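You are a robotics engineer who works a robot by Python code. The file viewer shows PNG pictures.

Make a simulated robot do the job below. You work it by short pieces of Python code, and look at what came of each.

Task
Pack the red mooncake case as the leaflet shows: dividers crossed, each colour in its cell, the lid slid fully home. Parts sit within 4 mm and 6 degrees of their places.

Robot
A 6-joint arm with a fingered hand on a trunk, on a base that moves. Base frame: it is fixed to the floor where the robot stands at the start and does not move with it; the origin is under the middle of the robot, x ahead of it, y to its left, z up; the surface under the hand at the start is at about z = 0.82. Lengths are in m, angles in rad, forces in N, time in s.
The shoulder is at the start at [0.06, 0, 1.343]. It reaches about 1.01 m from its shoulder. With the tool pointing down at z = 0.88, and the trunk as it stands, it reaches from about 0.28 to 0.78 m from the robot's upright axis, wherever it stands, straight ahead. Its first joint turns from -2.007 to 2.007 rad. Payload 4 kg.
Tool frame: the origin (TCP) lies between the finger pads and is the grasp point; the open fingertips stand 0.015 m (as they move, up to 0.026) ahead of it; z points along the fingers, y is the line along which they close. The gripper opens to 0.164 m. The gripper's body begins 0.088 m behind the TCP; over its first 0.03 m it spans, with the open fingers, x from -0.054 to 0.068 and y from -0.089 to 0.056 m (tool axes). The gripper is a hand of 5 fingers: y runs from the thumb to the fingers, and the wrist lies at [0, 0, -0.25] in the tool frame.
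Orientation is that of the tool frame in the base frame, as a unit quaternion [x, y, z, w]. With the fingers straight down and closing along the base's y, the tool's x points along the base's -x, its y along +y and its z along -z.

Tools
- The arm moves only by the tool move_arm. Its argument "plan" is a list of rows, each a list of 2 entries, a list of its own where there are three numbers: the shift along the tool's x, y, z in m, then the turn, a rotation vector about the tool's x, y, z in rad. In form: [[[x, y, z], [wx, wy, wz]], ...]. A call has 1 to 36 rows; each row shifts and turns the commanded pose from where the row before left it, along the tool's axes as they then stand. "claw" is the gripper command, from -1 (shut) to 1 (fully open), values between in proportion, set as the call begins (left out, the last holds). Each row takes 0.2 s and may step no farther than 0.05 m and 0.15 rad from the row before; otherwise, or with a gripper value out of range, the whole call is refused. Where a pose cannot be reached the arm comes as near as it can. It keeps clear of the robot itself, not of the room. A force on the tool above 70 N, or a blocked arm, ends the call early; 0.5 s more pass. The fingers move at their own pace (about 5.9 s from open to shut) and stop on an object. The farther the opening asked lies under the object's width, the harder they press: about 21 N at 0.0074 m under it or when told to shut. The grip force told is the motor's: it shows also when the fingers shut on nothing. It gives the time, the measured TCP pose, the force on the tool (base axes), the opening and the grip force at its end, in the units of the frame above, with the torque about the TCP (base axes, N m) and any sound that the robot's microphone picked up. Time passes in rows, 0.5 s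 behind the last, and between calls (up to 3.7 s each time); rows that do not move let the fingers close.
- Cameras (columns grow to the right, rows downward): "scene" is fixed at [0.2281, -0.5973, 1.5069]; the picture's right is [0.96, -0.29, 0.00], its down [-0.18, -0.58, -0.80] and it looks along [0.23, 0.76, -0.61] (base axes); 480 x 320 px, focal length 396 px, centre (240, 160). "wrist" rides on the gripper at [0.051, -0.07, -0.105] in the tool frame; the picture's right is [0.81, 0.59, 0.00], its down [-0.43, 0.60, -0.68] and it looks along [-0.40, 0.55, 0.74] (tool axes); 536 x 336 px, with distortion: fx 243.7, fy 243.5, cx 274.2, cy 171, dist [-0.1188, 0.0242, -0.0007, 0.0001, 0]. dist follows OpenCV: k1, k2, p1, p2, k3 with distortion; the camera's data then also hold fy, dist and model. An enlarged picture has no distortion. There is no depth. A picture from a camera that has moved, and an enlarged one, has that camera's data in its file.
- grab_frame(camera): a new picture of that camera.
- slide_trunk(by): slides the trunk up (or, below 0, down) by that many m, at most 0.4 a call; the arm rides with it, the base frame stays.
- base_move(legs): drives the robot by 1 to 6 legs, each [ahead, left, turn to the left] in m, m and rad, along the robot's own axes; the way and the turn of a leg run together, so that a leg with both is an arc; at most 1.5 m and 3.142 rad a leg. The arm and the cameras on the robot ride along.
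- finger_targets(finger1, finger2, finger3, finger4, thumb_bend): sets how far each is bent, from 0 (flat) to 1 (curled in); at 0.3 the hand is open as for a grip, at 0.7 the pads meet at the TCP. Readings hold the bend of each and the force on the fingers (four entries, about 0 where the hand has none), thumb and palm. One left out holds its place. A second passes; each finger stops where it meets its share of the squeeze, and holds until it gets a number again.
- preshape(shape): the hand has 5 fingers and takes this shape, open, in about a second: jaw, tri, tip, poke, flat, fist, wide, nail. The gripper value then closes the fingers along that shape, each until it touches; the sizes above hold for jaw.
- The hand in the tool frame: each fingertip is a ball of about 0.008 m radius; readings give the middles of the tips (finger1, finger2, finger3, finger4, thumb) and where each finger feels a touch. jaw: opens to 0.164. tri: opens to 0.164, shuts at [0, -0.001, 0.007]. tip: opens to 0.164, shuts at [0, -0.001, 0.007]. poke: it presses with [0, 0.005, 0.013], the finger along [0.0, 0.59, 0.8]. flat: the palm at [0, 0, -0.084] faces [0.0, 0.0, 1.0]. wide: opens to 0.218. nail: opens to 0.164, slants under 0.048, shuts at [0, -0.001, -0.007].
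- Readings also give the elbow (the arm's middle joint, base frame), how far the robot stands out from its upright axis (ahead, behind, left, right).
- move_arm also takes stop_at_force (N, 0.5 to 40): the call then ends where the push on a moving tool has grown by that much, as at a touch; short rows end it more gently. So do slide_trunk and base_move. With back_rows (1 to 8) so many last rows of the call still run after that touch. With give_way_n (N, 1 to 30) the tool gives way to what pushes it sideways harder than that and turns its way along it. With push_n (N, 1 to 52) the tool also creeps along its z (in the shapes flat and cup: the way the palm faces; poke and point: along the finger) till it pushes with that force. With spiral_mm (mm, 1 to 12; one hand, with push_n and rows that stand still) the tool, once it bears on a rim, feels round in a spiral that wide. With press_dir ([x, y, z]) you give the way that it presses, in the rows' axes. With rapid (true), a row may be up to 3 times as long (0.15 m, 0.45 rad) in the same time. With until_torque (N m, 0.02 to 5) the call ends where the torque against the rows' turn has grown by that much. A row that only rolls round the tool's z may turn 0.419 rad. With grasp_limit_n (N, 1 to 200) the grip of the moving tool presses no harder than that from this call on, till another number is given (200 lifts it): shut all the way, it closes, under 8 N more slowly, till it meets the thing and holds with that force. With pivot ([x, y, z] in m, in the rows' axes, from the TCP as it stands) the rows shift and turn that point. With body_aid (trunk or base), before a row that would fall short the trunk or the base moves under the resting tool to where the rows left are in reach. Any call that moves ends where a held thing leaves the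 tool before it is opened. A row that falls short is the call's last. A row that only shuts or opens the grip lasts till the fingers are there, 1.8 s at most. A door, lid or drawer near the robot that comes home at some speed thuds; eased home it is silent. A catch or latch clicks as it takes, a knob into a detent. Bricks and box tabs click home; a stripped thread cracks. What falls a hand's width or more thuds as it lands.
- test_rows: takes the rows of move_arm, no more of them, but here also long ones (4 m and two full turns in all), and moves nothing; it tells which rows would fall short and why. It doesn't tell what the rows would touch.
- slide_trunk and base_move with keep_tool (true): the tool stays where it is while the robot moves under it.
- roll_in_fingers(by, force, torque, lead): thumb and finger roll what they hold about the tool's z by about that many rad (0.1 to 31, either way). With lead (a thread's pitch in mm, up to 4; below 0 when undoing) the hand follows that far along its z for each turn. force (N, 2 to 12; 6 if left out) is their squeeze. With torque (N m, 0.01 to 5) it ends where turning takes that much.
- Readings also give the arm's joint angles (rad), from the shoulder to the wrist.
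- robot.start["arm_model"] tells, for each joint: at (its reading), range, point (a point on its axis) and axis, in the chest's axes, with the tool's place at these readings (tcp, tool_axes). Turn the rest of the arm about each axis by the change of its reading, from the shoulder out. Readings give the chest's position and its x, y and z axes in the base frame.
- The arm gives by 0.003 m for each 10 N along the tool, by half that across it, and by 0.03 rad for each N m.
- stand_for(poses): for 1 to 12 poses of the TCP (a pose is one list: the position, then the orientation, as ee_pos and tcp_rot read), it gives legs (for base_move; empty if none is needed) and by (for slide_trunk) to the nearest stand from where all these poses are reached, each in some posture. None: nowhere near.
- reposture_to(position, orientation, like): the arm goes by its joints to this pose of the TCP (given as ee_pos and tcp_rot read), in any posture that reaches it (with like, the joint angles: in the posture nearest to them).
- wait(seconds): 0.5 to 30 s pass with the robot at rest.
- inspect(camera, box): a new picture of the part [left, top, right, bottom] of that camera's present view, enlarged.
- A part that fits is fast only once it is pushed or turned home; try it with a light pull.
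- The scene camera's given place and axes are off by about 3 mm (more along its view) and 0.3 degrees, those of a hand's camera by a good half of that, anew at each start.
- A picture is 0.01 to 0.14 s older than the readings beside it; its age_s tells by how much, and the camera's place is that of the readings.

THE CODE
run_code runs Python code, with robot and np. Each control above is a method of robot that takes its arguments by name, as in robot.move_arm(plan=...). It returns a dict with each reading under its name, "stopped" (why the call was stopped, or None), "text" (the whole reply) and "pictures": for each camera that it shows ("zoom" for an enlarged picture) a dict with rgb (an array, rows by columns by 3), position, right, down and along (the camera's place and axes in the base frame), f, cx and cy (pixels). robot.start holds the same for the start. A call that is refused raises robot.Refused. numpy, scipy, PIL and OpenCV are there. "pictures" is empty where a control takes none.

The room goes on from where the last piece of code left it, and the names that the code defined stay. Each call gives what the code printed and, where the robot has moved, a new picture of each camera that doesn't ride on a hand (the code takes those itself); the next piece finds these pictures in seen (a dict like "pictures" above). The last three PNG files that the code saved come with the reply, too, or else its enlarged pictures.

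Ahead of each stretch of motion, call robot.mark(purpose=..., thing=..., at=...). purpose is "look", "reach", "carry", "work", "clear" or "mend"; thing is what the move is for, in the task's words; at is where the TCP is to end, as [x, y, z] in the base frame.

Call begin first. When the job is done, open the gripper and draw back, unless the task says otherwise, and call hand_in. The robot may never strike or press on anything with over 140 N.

Request:
begin()

```text
The code runs in /workdir/runs/start0.
time: 0.0
ee_pos: [0.4943, -0.1164, 1.1665]
tcp_rot: [0.0, 1.0, 0.0, 0.0]
force: [-1.0, 0.5, 0.6]
ft_torque: [-0.01, -0.01, 0.0]
finger_gap: 0.1639
finger_force: 0.1
shape: jaw
bend: [0.3, 0.3, 0.3, 0.3, 0.3]
finger forces: [0.1, 0.1, 0.0, 0.0, 0.1, 0.0]
fingertips: [[0.0845, -0.0279, 0.0068], [0.053, 0.0729, 0.007], [-0.0529, 0.0726, 0.0068], [-0.0849, -0.0274, 0.007], [-0.0001, -0.0898, 0.0064]]
joint angles: [0.265, 0.272, 0.0, 2.073, 0.0, 0.796, -1.836]
elbow: [0.1876, -0.0349, 1.6693]
trunk travel left (down, up): [-0.871, 0.119]
robot x, y, heading: [-0.0002, -0.0015, 0.003]
stands out: [0.591, 0.308, 0.308, 0.308]
chest position: [0.0018, 0.0015, 1.3422]
chest axes: [[1.0, 0.0, -0.0011], [0.0, 1.0, -0.0005], [0.0011, 0.0005, 1.0]]
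at 0 s; pictures: scene
```

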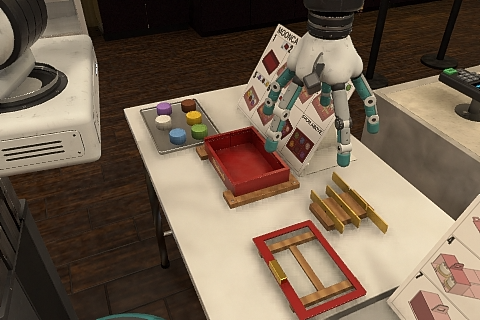

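```python
from PIL import Image
import json
def sv(p,name,scale=1):
    im=Image.fromarray(np.asarray(p['rgb']).astype(np.uint8))
    if scale!=1: im=im.resize((int(im.width*scale),int(im.height*scale)),Image.LANCZOS)
    im.save(name)
print(robot.start.keys())
print(robot.start['arm_model'])
r=robot.grab_frame(camera='wrist'); print(r['text']); w0=r['pictures']['wrist']; print({k:v for k,v in w0.items() if k!='rgb'})
sv(w0,'w0.png',2)
r=robot.grab_frame(camera='scene'); s0=r['pictures']['scene'];print({k:v for k,v in s0.items() if k!='rgb'})
sv(s0,'s0.png',3)
r=robot.inspect(camera='scene',box=[230,15,350,185]); z=r['pictures']['zoom']; print(z['rgb'].shape,{k:v for k,v in z.items() if k!='rgb'})
sv(z,'z0.png')
```

```text
dict_keys(['stopped', 'text', 'time', 'ee_pos', 'tcp_rot', 'force', 'ft_torque', 'finger_gap', 'finger_force', 'shape', 'bend', 'finger forces', 'fingertips', 'joint angles', 'elbow', 'trunk travel left (down, up)', 'robot x, y, heading', 'stands out', 'chest position', 'chest axes', 'pictures', 'arm_model'])
{'at': [0.26546, 0.2714, 0.0, 2.07415, -0.00017, 0.79604, -1.83626], 'range': [[-1.95477, 1.95477], [-0.31416, 2.70526], [0.0, 0.0], [0.03491, 2.56563], [-2.86234, 2.86234], [-1.41372, 1.41372], [-3.00197, 3.00197]], 'point': [[0.0586, -0.0006, -0.0996], [0.0585, -0.0006, 0.0004], [0.0857, -0.0081, 0.1024], [0.1856, -0.0354, 0.3299], [0.3011, -0.0668, 0.2674], [0.4909, -0.1183, 0.0753], [0.491, -0.1182, 0.0053]], 'axis': [[0.0011, 0.0005, -1.0], [0.2624, 0.965, 0.0007], [0.0, 0.0, 0.0], [0.2624, 0.965, 0.0007], [0.6903, -0.1872, -0.6989], [0.2623, 0.965, 0.0006], [0.0011, 0.0004, -1.0]], 'slides': [False, False, False, False, False, False, False], 'tcp': [0.4912, -0.1182, -0.1747], 'tool_axes': [[-1.0, -0.0001, -0.0011], [-0.0001, 1.0, 0.0004],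 [0.0011, 0.0004, -1.0]]}
taken
{'position': array([ 0.4423, -0.1841,  1.2712]), 'right': array([-8.098e-01,  5.867e-01, -4.000e-04]), 'down': array([0.4321, 0.5968, 0.6761]), 'along': array([ 0.3969,  0.5474, -0.7368]), 'f': 243.7, 'cx': 274.2, 'cy': 171.0, 'fy': 243.5, 'dist': array([-1.188e-01,  2.420e-02, -7.000e-04,  1.000e-04,  0.000e+00]), 'model': 'radial', 'age_s': 0.025}
{'position': array([ 0.2281, -0.5973,  1.5069]), 'right': array([ 0.9563, -0.2924,  0.    ]), 'down': array([-0.1774, -0.5801, -0.795 ]), 'along': array([ 0.2324,  0.7603, -0.6066]), 'f': 396.5, 'cx': 240.0, 'cy': 160.0, 'age_s': 0.039}
(320, 480, 3) {'position': array([ 0.2281, -0.5973,  1.5069]), 'right': array([ 0.9563, -0.2924,  0.    ]), 'down': array([-0.1774, -0.5801, -0.795 ]), 'along': array([ 0.2324,  0.7603, -0.6066]), 'f': 746.3, 'cx': 145.9, 'cy': 272.9, 'age_s': 0.039}
at 0 s; pictures: w0.png, s0.png, z0.png
```

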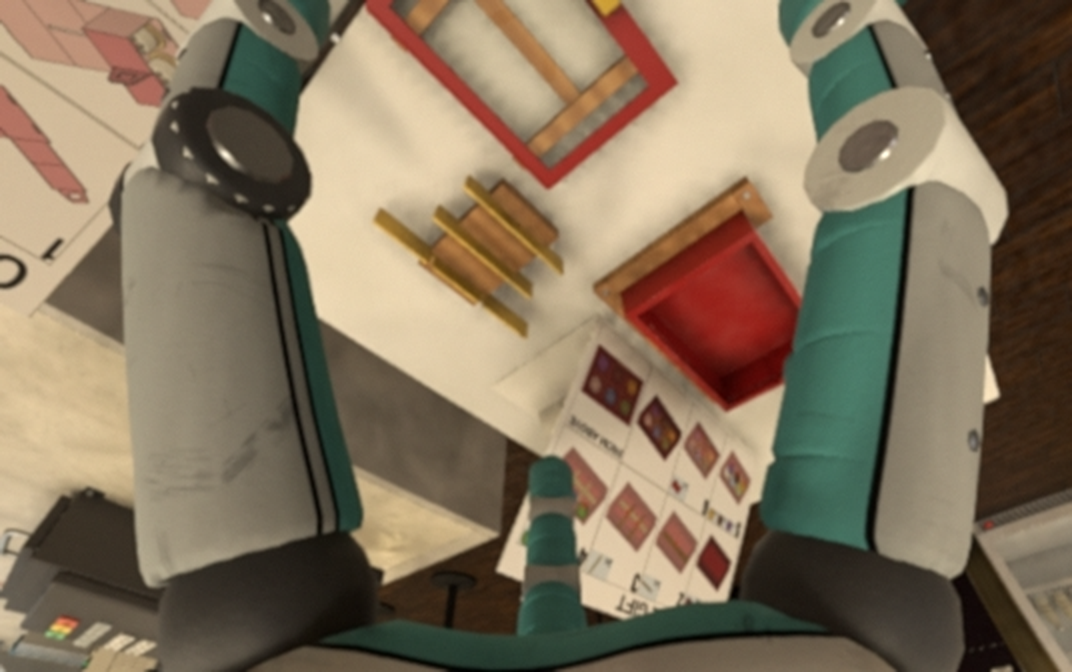

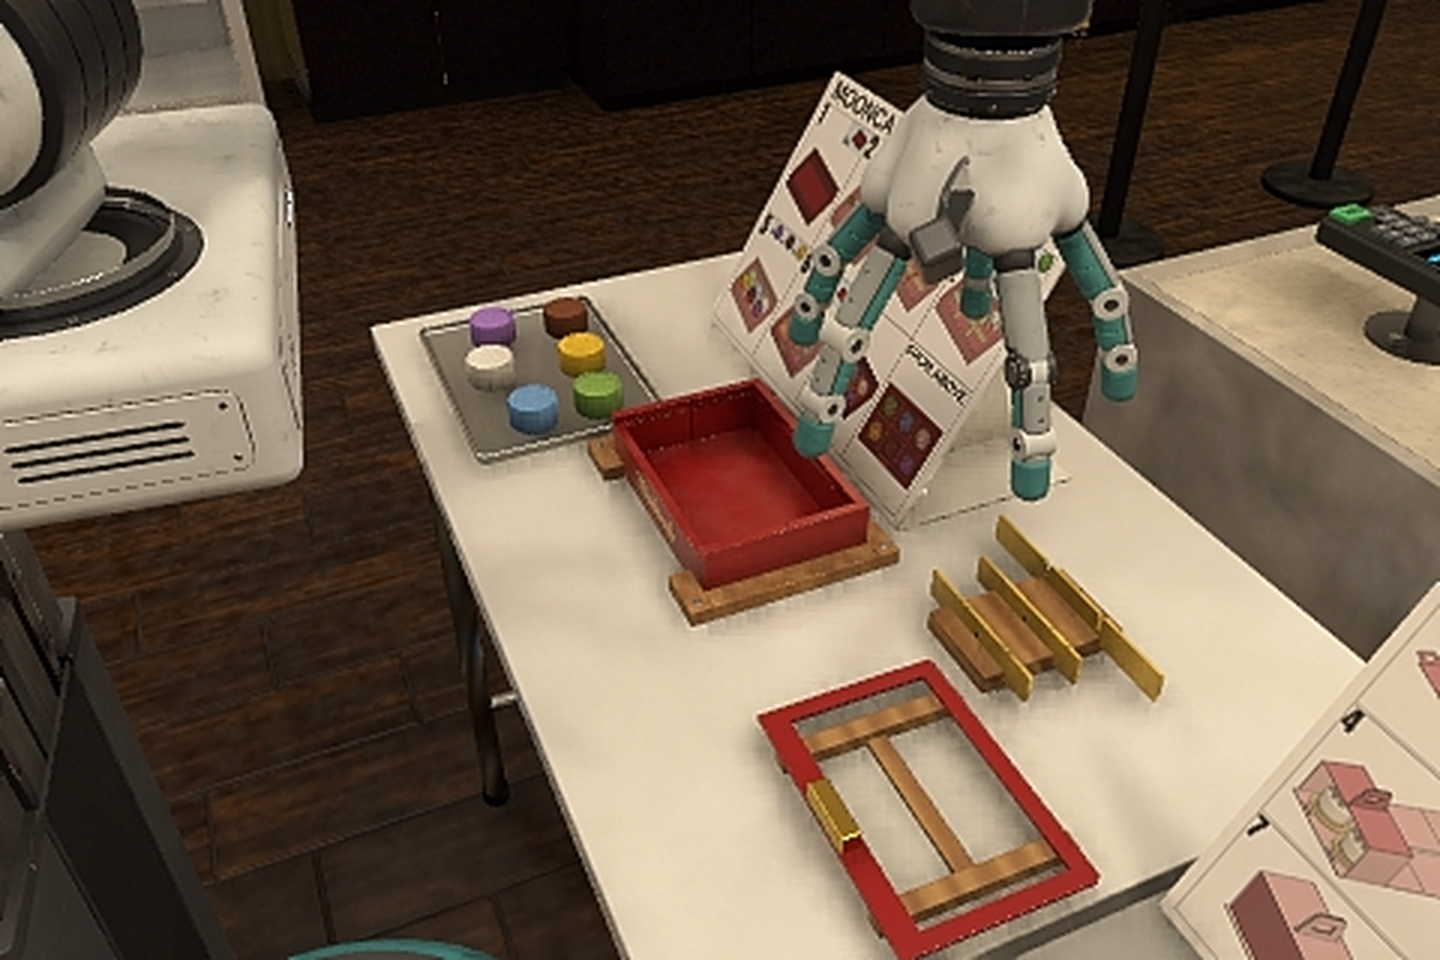

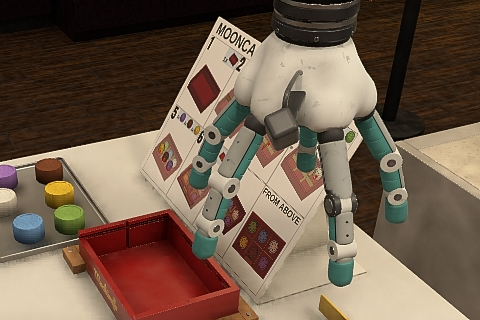

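```python
def zoom(cam,box,name=None,scale=2):
    r=robot.inspect(camera=cam,box=[float(b) for b in box]); z=r['pictures']['zoom']
    if name: sv(z,name,scale)
    return z
z1=zoom('wrist',[240,165,385,320],'z1.png')
print(z1['rgb'].shape,{k:v for k,v in z1.items() if k!='rgb'})
z2=zoom('wrist',[270,165,360,221],'z2.png')
print(z2['rgb'].shape,{k:v for k,v in z2.items() if k!='rgb'})
z3=zoom('scene',[265,112,345,165],'z3.png')
print(z3['rgb'].shape,{k:v for k,v in z3.items() if k!='rgb'})
```

```text
(332, 536, 3) {'position': array([ 0.4423, -0.1841,  1.2712]), 'right': array([-8.098e-01,  5.867e-01, -4.000e-04]), 'down': array([0.4321, 0.5968, 0.6761]), 'along': array([ 0.3969,  0.5474, -0.7368]), 'f': 485.6, 'cx': 185.0, 'cy': 12.0, 'age_s': 0.025}
(332, 536, 3) {'position': array([ 0.4423, -0.1841,  1.2712]), 'right': array([-8.098e-01,  5.867e-01, -4.000e-04]), 'down': array([0.4321, 0.5968, 0.6761]), 'along': array([ 0.3969,  0.5474, -0.7368]), 'f': 1415.0, 'cx': 26.1, 'cy': 35.2, 'age_s': 0.025}
(320, 480, 3) {'position': array([ 0.2281, -0.5973,  1.5069]), 'right': array([ 0.9563, -0.2924,  0.    ]), 'down': array([-0.1774, -0.5801, -0.795 ]), 'along': array([ 0.2324,  0.7603, -0.6066]), 'f': 2378.8, 'cx': -150.0, 'cy': 289.0, 'age_s': 0.039}
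at 0 s; pictures: z1.png, z2.png, z3.png
```

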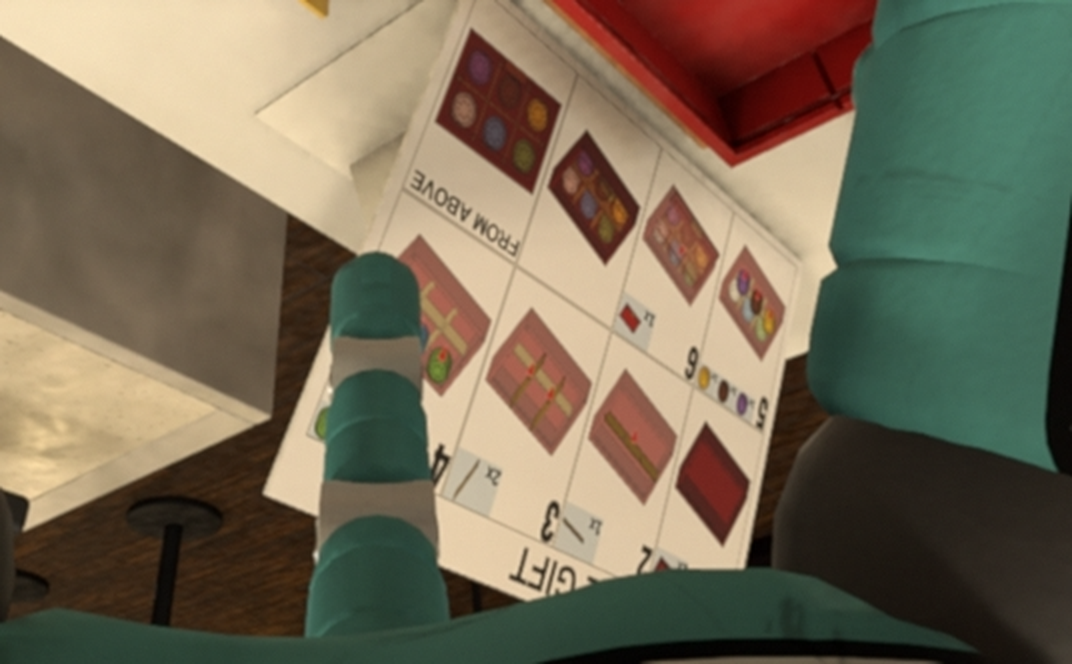

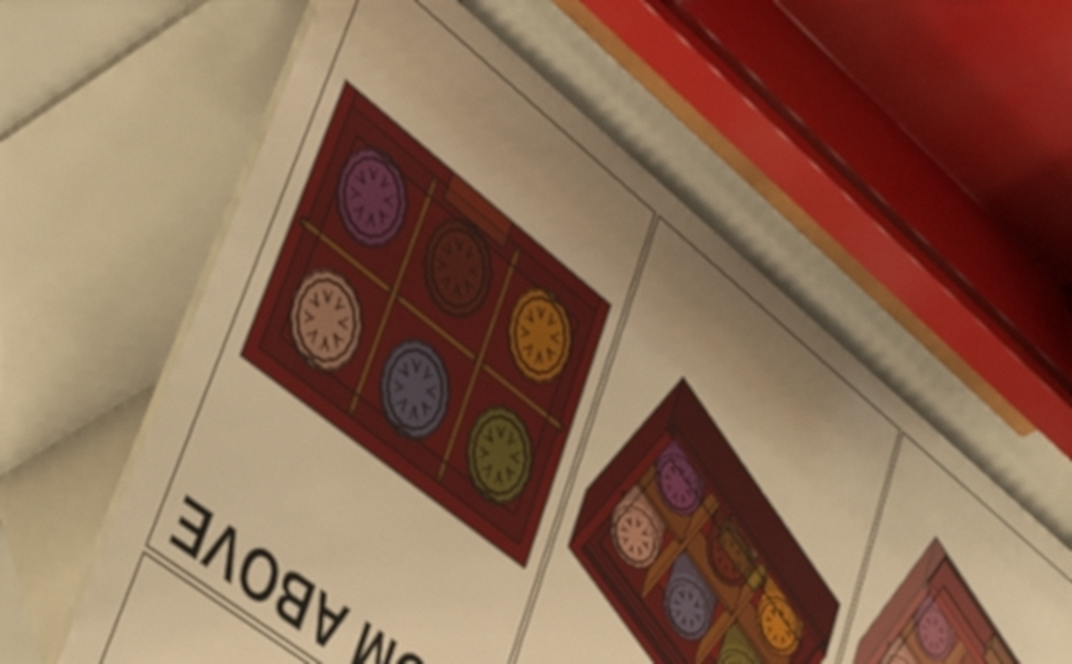

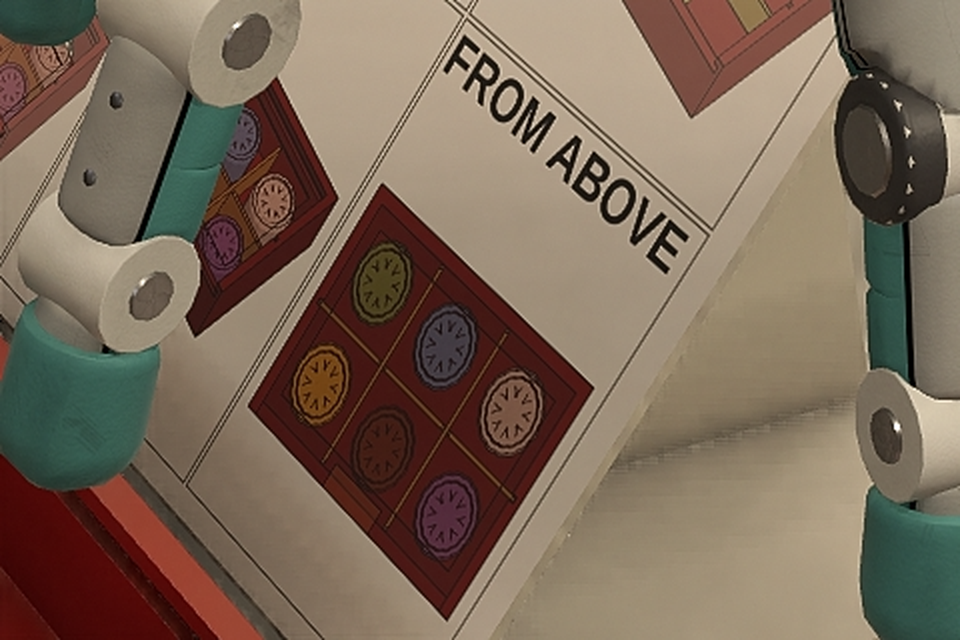

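```python
import cv2
from scipy.spatial.transform import Rotation as R
def mosaic(cam,box,F=None,step=None):
    # returns pinhole mosaic with same axes
    W,H=(480,320) if cam=='scene' else (536,336)
    tw,th=W/6,H/6
    tiles=[]
    xs=np.arange(box[0],box[2]-tw*0.2,tw*0.9); ys=np.arange(box[1],box[3]-th*0.2,th*0.9)
    for y in ys:
        for x in xs:
            x0=min(x,W-tw); y0=min(y,H-th)
            tiles.append(zoom(cam,[x0,y0,x0+tw,y0+th]))
    if F is None: F=2379. if cam=='scene' else 1462.
    us=[];vs=[]
    for t in tiles:
        h,w=t['rgb'].shape[:2]
        us+=[(0-t['cx'])/t['f'],(w-t['cx'])/t['f']]; vs+=[(0-t['cy'])/t['f'],(h-t['cy'])/t['f']]
    cx=-min(us)*F; cy=-min(vs)*F; Wm=int((max(us)-min(us))*F); Hm=int((max(vs)-min(vs))*F)
    acc=np.zeros((Hm,Wm,3),np.float32); wt=np.zeros((Hm,Wm),np.float32)
    for t in tiles:
        h,w=t['rgb'].shape[:2]; s=F/t['f']
        M=np.array([[s,0,cx-s*t['cx']],[0,s,cy-s*t['cy']]])
        wx=np.minimum(np.arange(w)+.5,w-np.arange(w)-.5); wy=np.minimum(np.arange(h)+.5,h-np.arange(h)-.5)
        ww=(np.clip(wy/15,0,1)[:,None]*np.clip(wx/15,0,1)[None,:]).astype(np.float32)
        acc+=cv2.warpAffine(t['rgb'].astype(np.float32)*ww[...,None],M,(Wm,Hm)); wt+=cv2.warpAffine(ww,M,(Wm,Hm))
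    out={k:tiles[0][k] for k in ['position','right','down','along']}
    out.update(rgb=(acc/np.maximum(wt,1e-6)[...,None]).clip(0,255).astype(np.uint8),f=F,cx=cx,cy=cy)
    return out
import time
t=time.time()
S=mosaic('scene',[120,15,410,320]); print(S['rgb'].shape,S['cx'],S['cy'],time.time()-t)
W0=mosaic('wrist',[170,0,410,320]); print(W0['rgb'].shape,W0['cx'],W0['cy'],time.time()-t)
sv(S,'S.png'); sv(W0,'W0.png')
```

```text
(1830, 1776, 3) 720.0605347233899 870.1731545316966 14.05649733543396
(2232, 1711, 3) 711.4473793850514 1134.9369024856599 27.003772020339966
at 0 s; pictures: S.png
```

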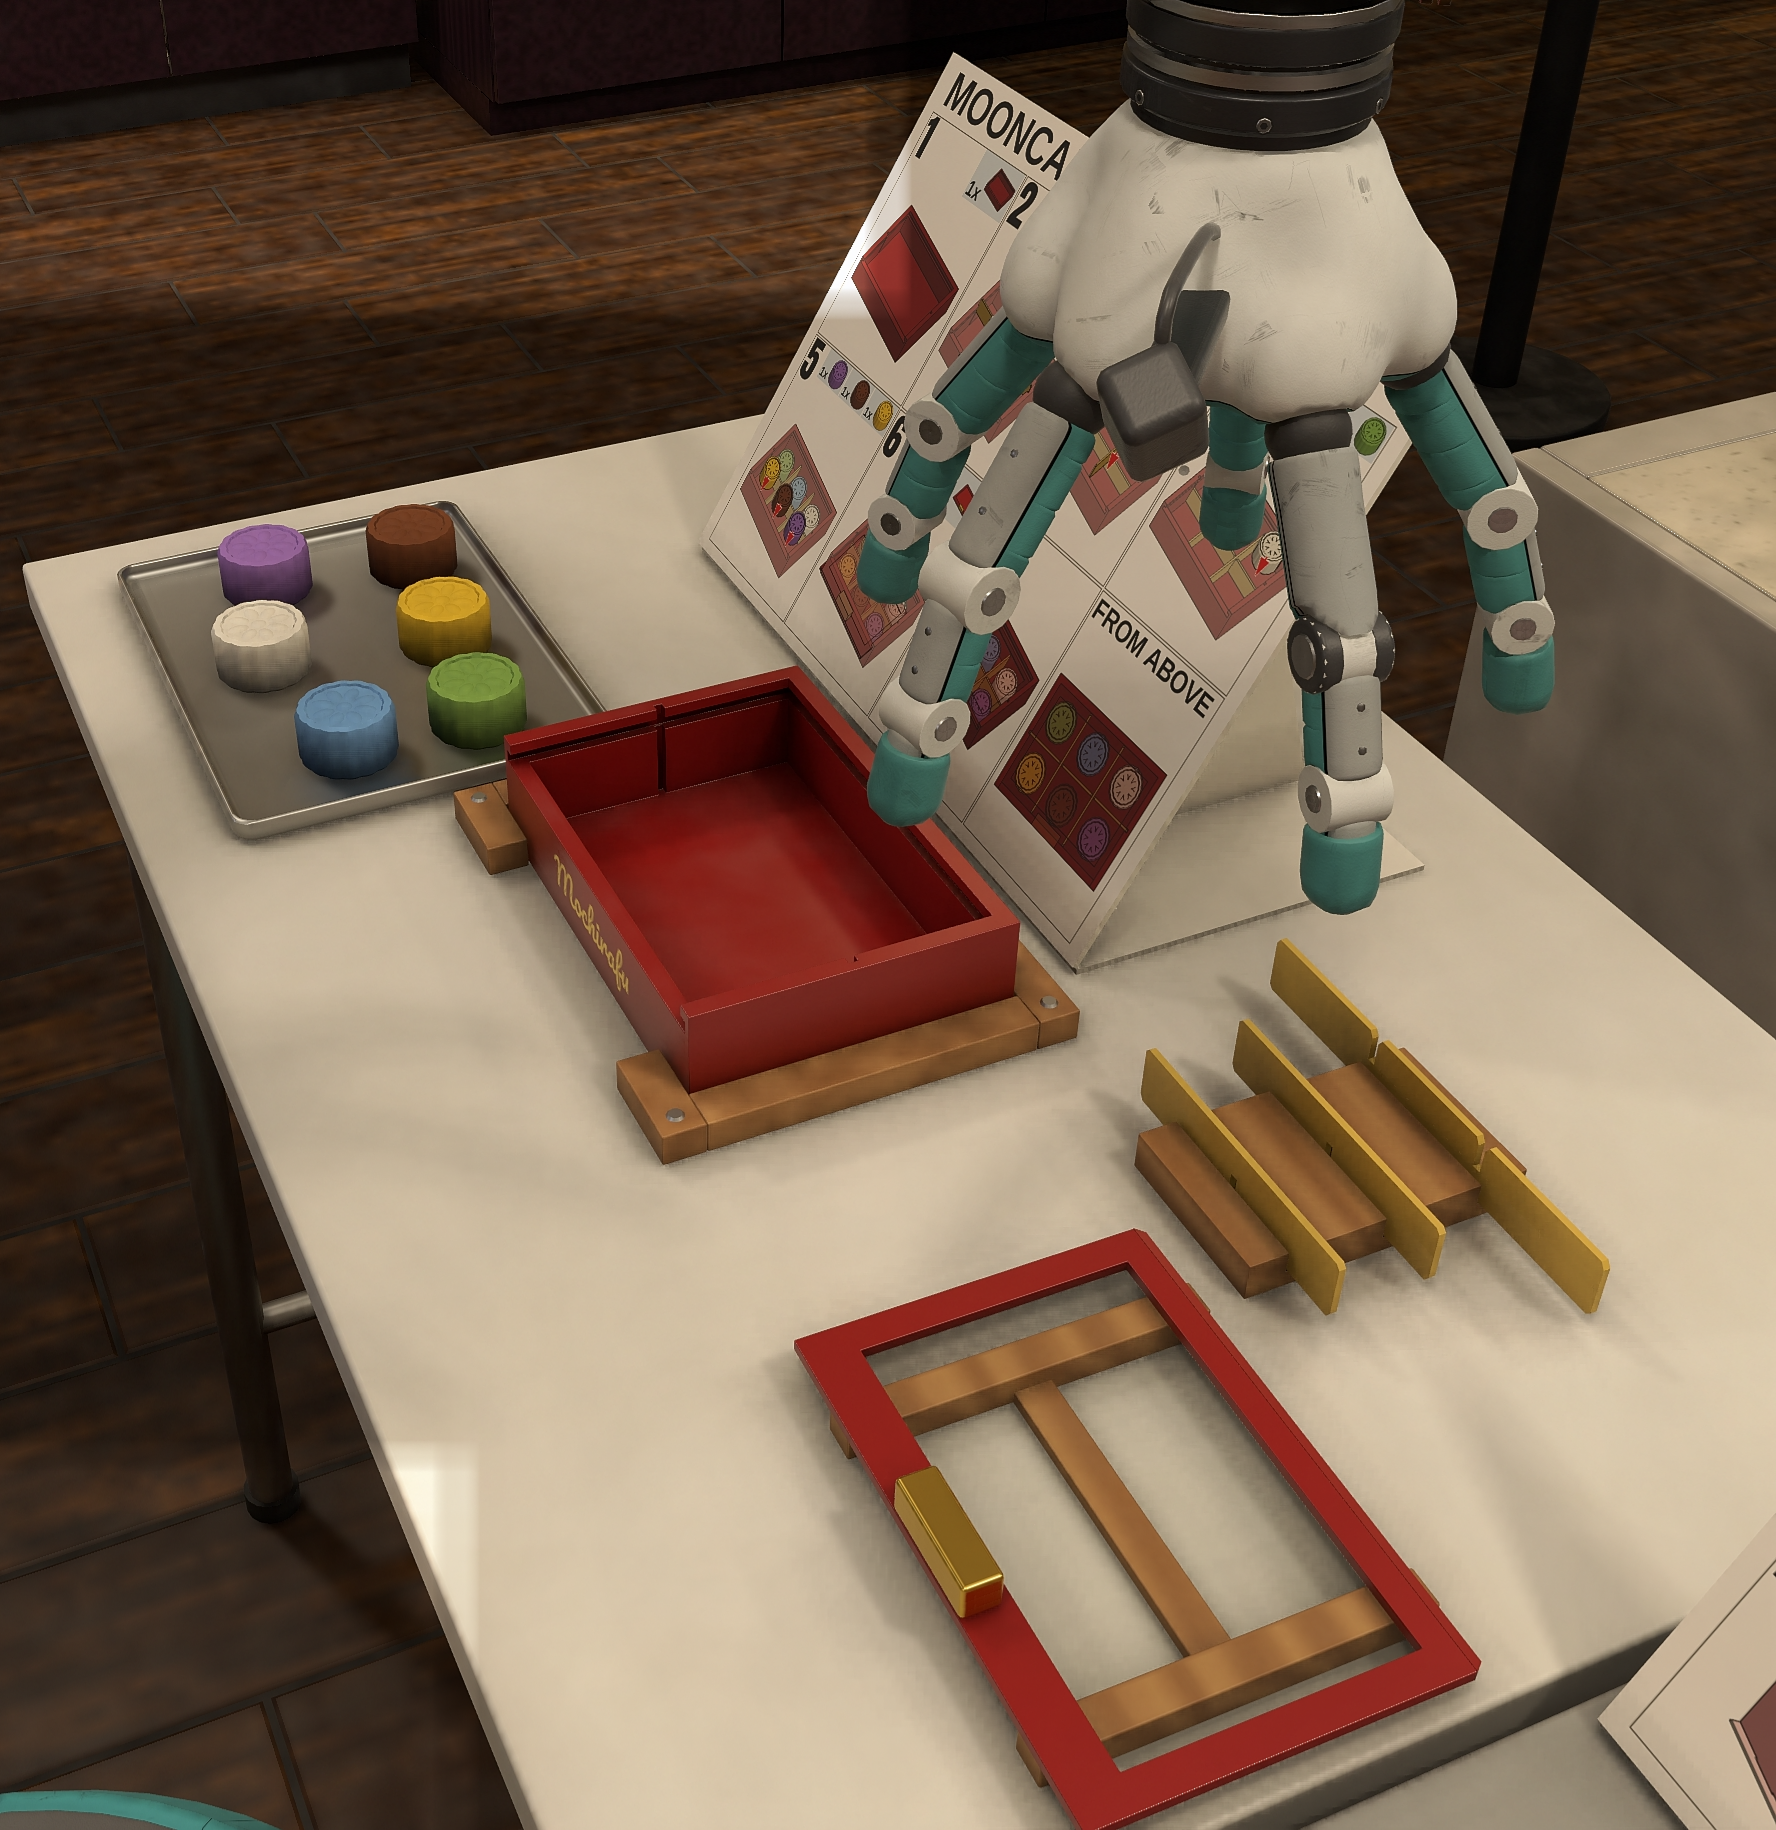

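View /workdir/runs/start0/W0.png

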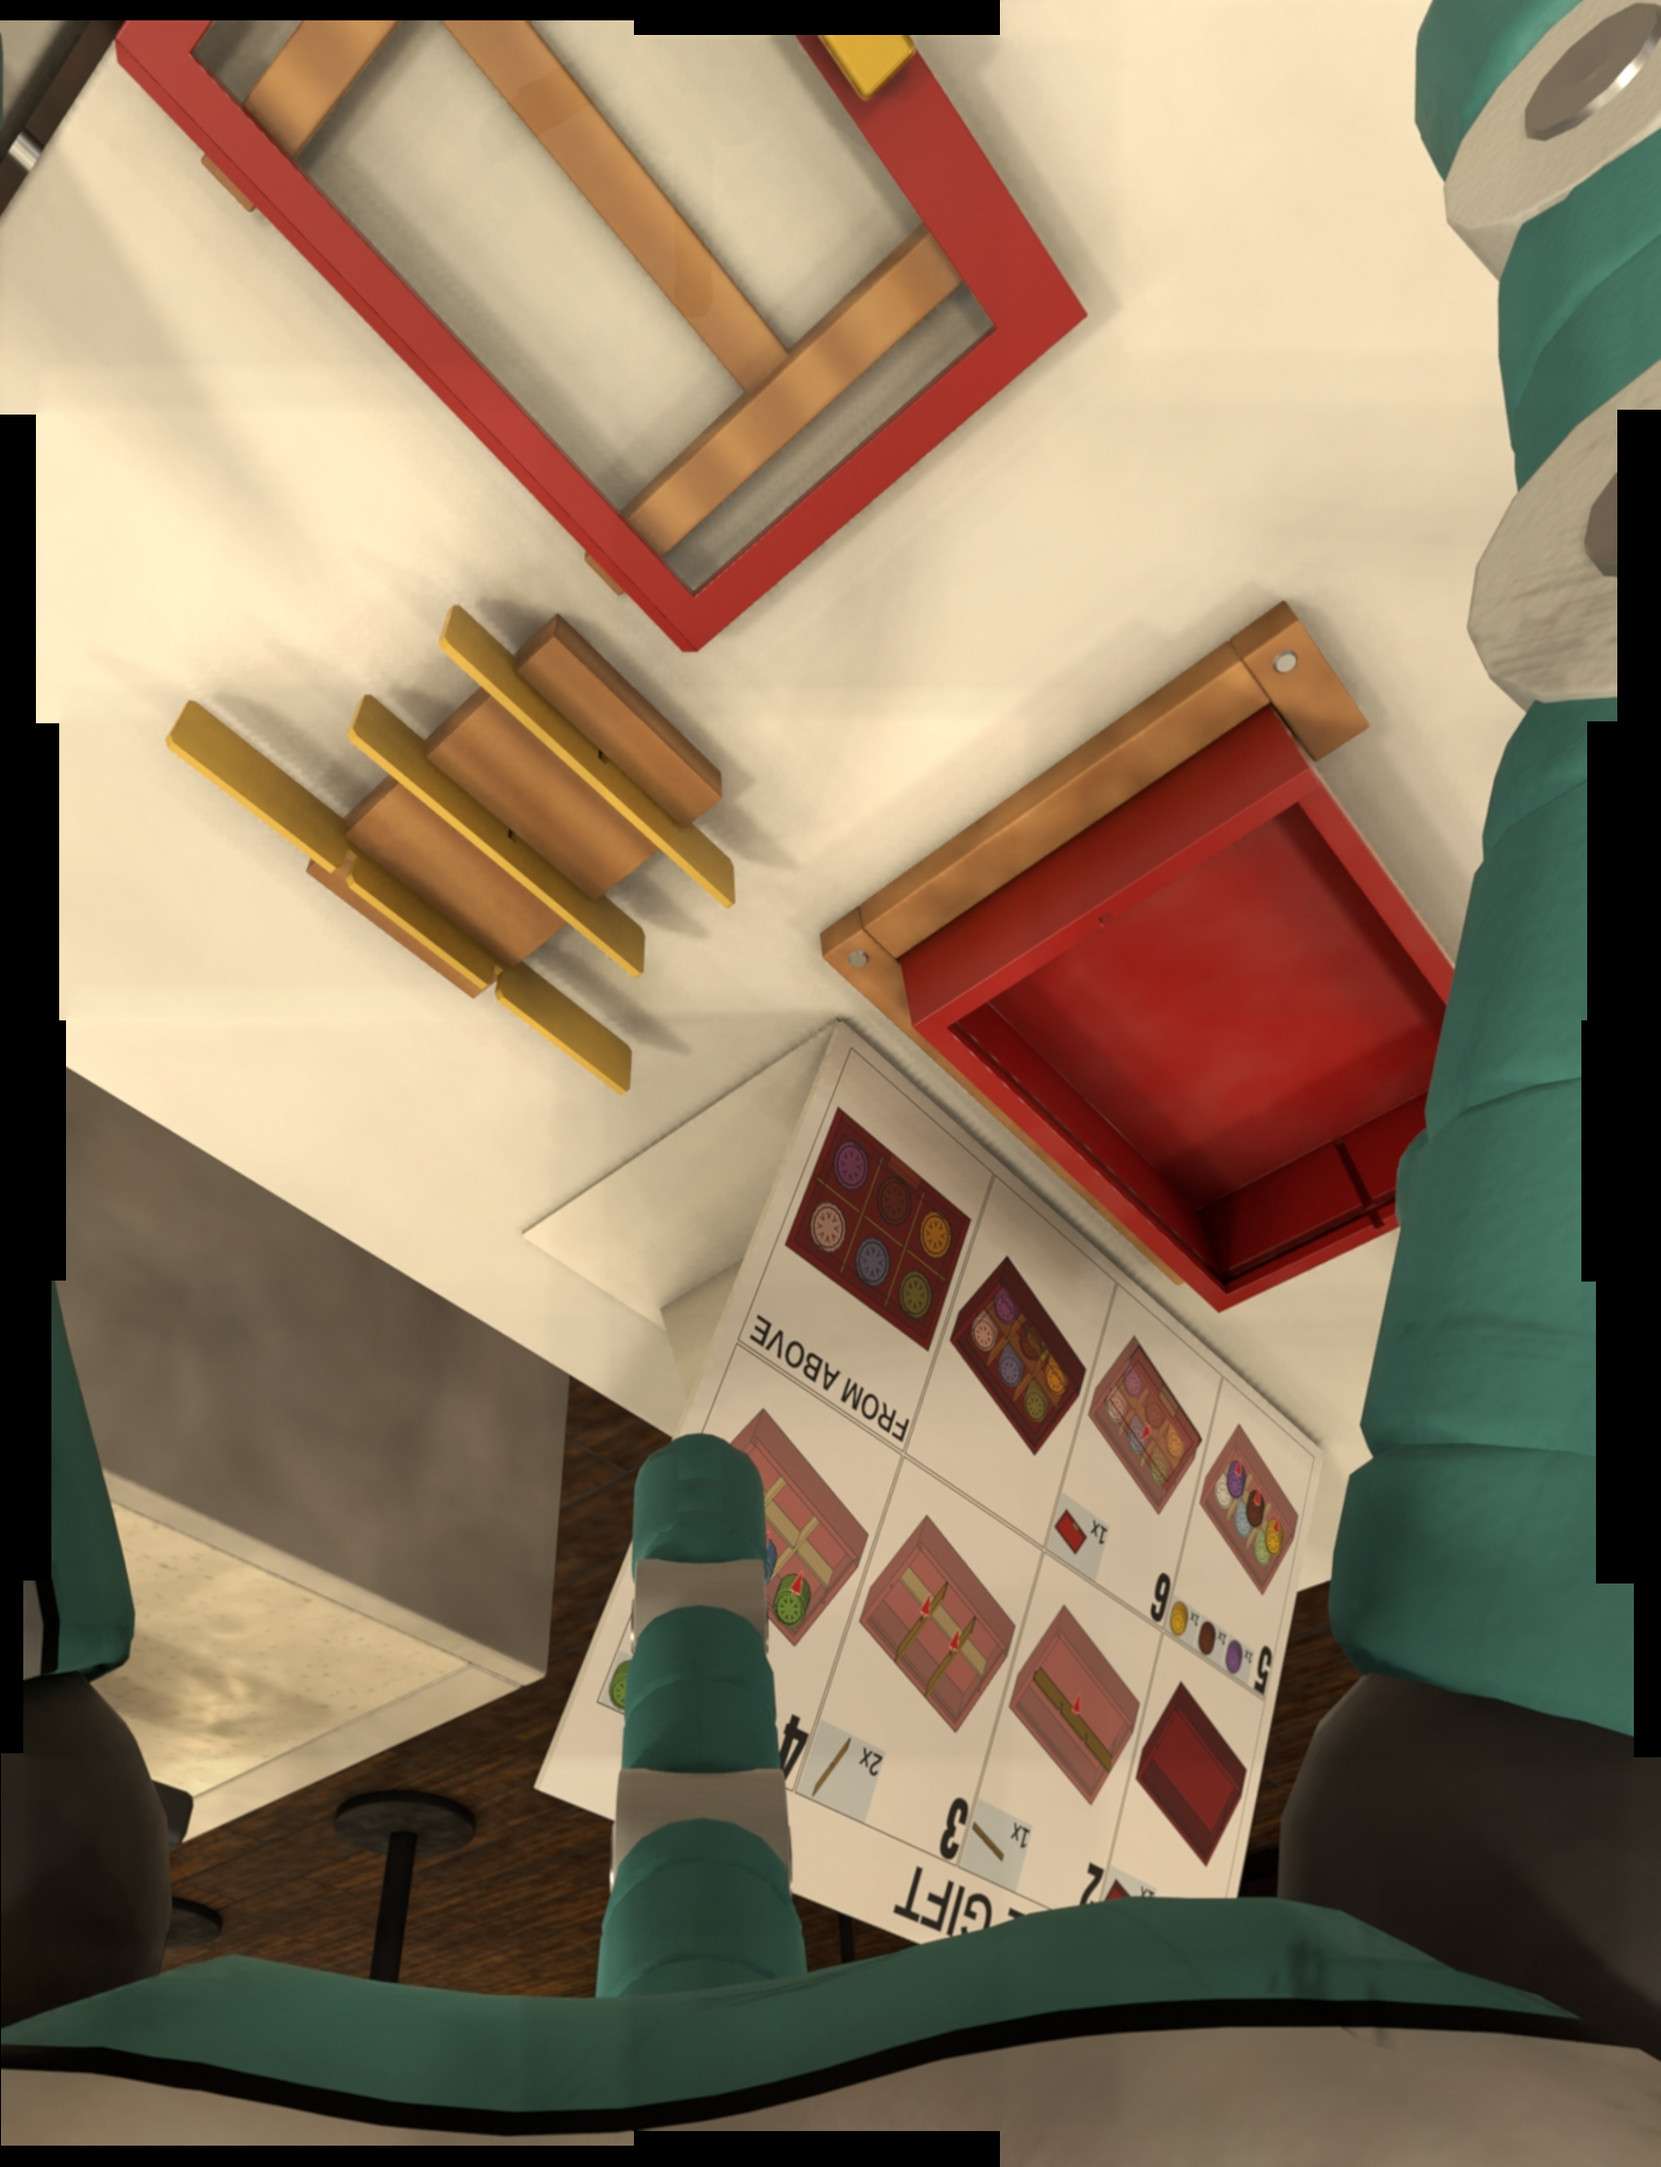

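```python
from PIL import ImageDraw
def axes(p):
    M=np.array([p['right'],p['down'],p['along']],float)
    U,_,Vt=np.linalg.svd(M); return U@Vt
def ray(p,u,v):
    d=axes(p).T@np.array([(u-p['cx'])/p['f'],(v-p['cy'])/p['f'],1.]); return np.array(p['position'],float),d/np.linalg.norm(d)
def onz(p,u,v,z):
    o,d=ray(p,u,v); return o+d*(z-o[2])/d[2]
def proj(p,X):
    c=(np.asarray(X,float)-p['position'])@axes(p).T
    return np.stack([p['cx']+p['f']*c[...,0]/c[...,2],p['cy']+p['f']*c[...,1]/c[...,2]],-1)
def tri(obs):
    A=np.zeros((3,3));b=np.zeros(3);rs=[]
    for p,u,v in obs:
        o,d=ray(p,u,v);M=np.eye(3)-np.outer(d,d);A+=M;b+=M@o;rs.append((o,M))
    X=np.linalg.solve(A,b); return X,[float(np.linalg.norm(M@(X-o))) for o,M in rs]
def crop(p,box,name,scale=2,grid=50,lines=None,pts=None,gamma=1):
    a=p['rgb']
    if gamma!=1: a=(255*(a/255.)**gamma).astype(np.uint8)
    box=[int(b) for b in box]
    im=Image.fromarray(a).crop(box); im=im.resize((int(im.width*scale),int(im.height*scale)),Image.BICUBIC)
    d=ImageDraw.Draw(im)
    T=lambda q:((q[0]-box[0]+.5)*scale-.5,(q[1]-box[1]+.5)*scale-.5)
    if grid:
        for x in range(-(-box[0]//grid)*grid,box[2],grid):
            d.text((T((x,0))[0]+2,0),str(x),fill=(0,255,255))
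            for y in range(-(-box[1]//grid)*grid,box[3],grid):
                X,Y=T((x,y)); d.line([X-3,Y,X+3,Y],fill=(0,255,255)); d.line([X,Y-3,X,Y+3],fill=(0,255,255))
        for y in range(-(-box[1]//grid)*grid,box[3],grid): d.text((0,T((0,y))[1]+2),str(y),fill=(0,255,255))
    for L in (lines or []):
        q=proj(p,np.array(L)); d.line([T(k) for k in q],fill=(0,255,0),width=1)
    for P in (pts if pts is not None else []):
        X,Y=T(proj(p,P)); d.ellipse([X-3,Y-3,X+3,Y+3],outline=(0,0,255))
    im.save(name)
k=1711/1680
src=np.float32([[540,1808],[850,1030],[1338,1466],[1256,1920]])*k
# leaflet corners by triangulation
for nm,a,b in [('br',(1075,968),(850*k,1030*k)),('bl',(702,547),(1338*k,1466*k)),('base back',(1424,867),(528*k,1247*k)),('case br top',(1019,922),(923*k,1037*k)),('case bl top',(795,666),(1233*k,1327*k)),('lid c',(794,1343),(1100*k,318*k)),('screw',(675,1114),(1300*k,669*k)),('screw2',(1048,1001),(868*k,970*k))]:
    print(nm,*tri([(S,*a),(W0,*b)]))
br=tri([(S,1075,968),(W0,850*k,1030*k)])[0]; bl=tri([(S,702,547),(W0,1338*k,1466*k)])[0]
m=tri([(S,1101,587),(W0,915*k,1470*k)]);print(m); m=m[0]
ex=(br-bl)/np.linalg.norm(br-bl); ey=m-br; ey-=ex*(ey@ex); ey/=np.linalg.norm(ey); n=np.cross(ex,ey)
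o,d=ray(S,953,53); tl=o+d*((br-o)@n)/(d@n); print('tl',tl)
o,d=ray(W0,540*k,1808*k); tr=o+d*((br-o)@n)/(d@n); print('tr',tr)
def rect(p,O,ex,ey,w,h,res):
    uu,vv=np.meshgrid(np.arange(0,w,res),np.arange(0,h,res))
    q=proj(p,O+uu[...,None]*ex+vv[...,None]*ey).astype(np.float32)
    return cv2.remap(p['rgb'],q[...,0],q[...,1],cv2.INTER_CUBIC)
LEAF=(tl,ex,-ey,np.linalg.norm(br-bl),np.linalg.norm(tl-bl))
Image.fromarray(rect(W0,*LEAF,0.0002)).save('leaf.png')
crop(S,[440,640,1100,1180],'c1.png',2.5,gamma=0.7)
crop(S,[1110,920,1640,1330],'c2.png',3,gamma=0.8)
```

```text
br [0.60836221 0.13371087 0.8360817 ] [0.006946285742814453, 0.0069462857428143334]
bl [0.5357826  0.44268673 0.89334889] [0.0024236162355298356, 0.002423616235529716]
base back [0.82851125 0.19582972 0.79244618] [0.006183767927617692, 0.006183767927617801]
case br top [0.56931277 0.11206996 0.8883963 ] [0.006228217643565543, 0.006228217643565445]
case bl top [0.53044476 0.27986304 0.92119347] [0.0035134602590827036, 0.003513460259082892]
lid c [ 0.4204147  -0.04210596  0.84479835] [0.005864660521235853, 0.005864660521235827]
screw [0.41200938 0.0802764  0.85227019] [0.00517006419514332, 0.005170064195143313]
screw2 [0.58411781 0.10729043 0.84458461] [0.0062564696941595785, 0.006256469694159641]
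(array([0.62311279, 0.17460524, 1.00609681]), [0.005900771919478845, 0.005900771919478951])
tl [0.61017291 0.32176528 1.17761306]
tr [0.67044513 0.06892592 1.13661449]
at 0 s; pictures: leaf.png, c1.png, c2.png
```

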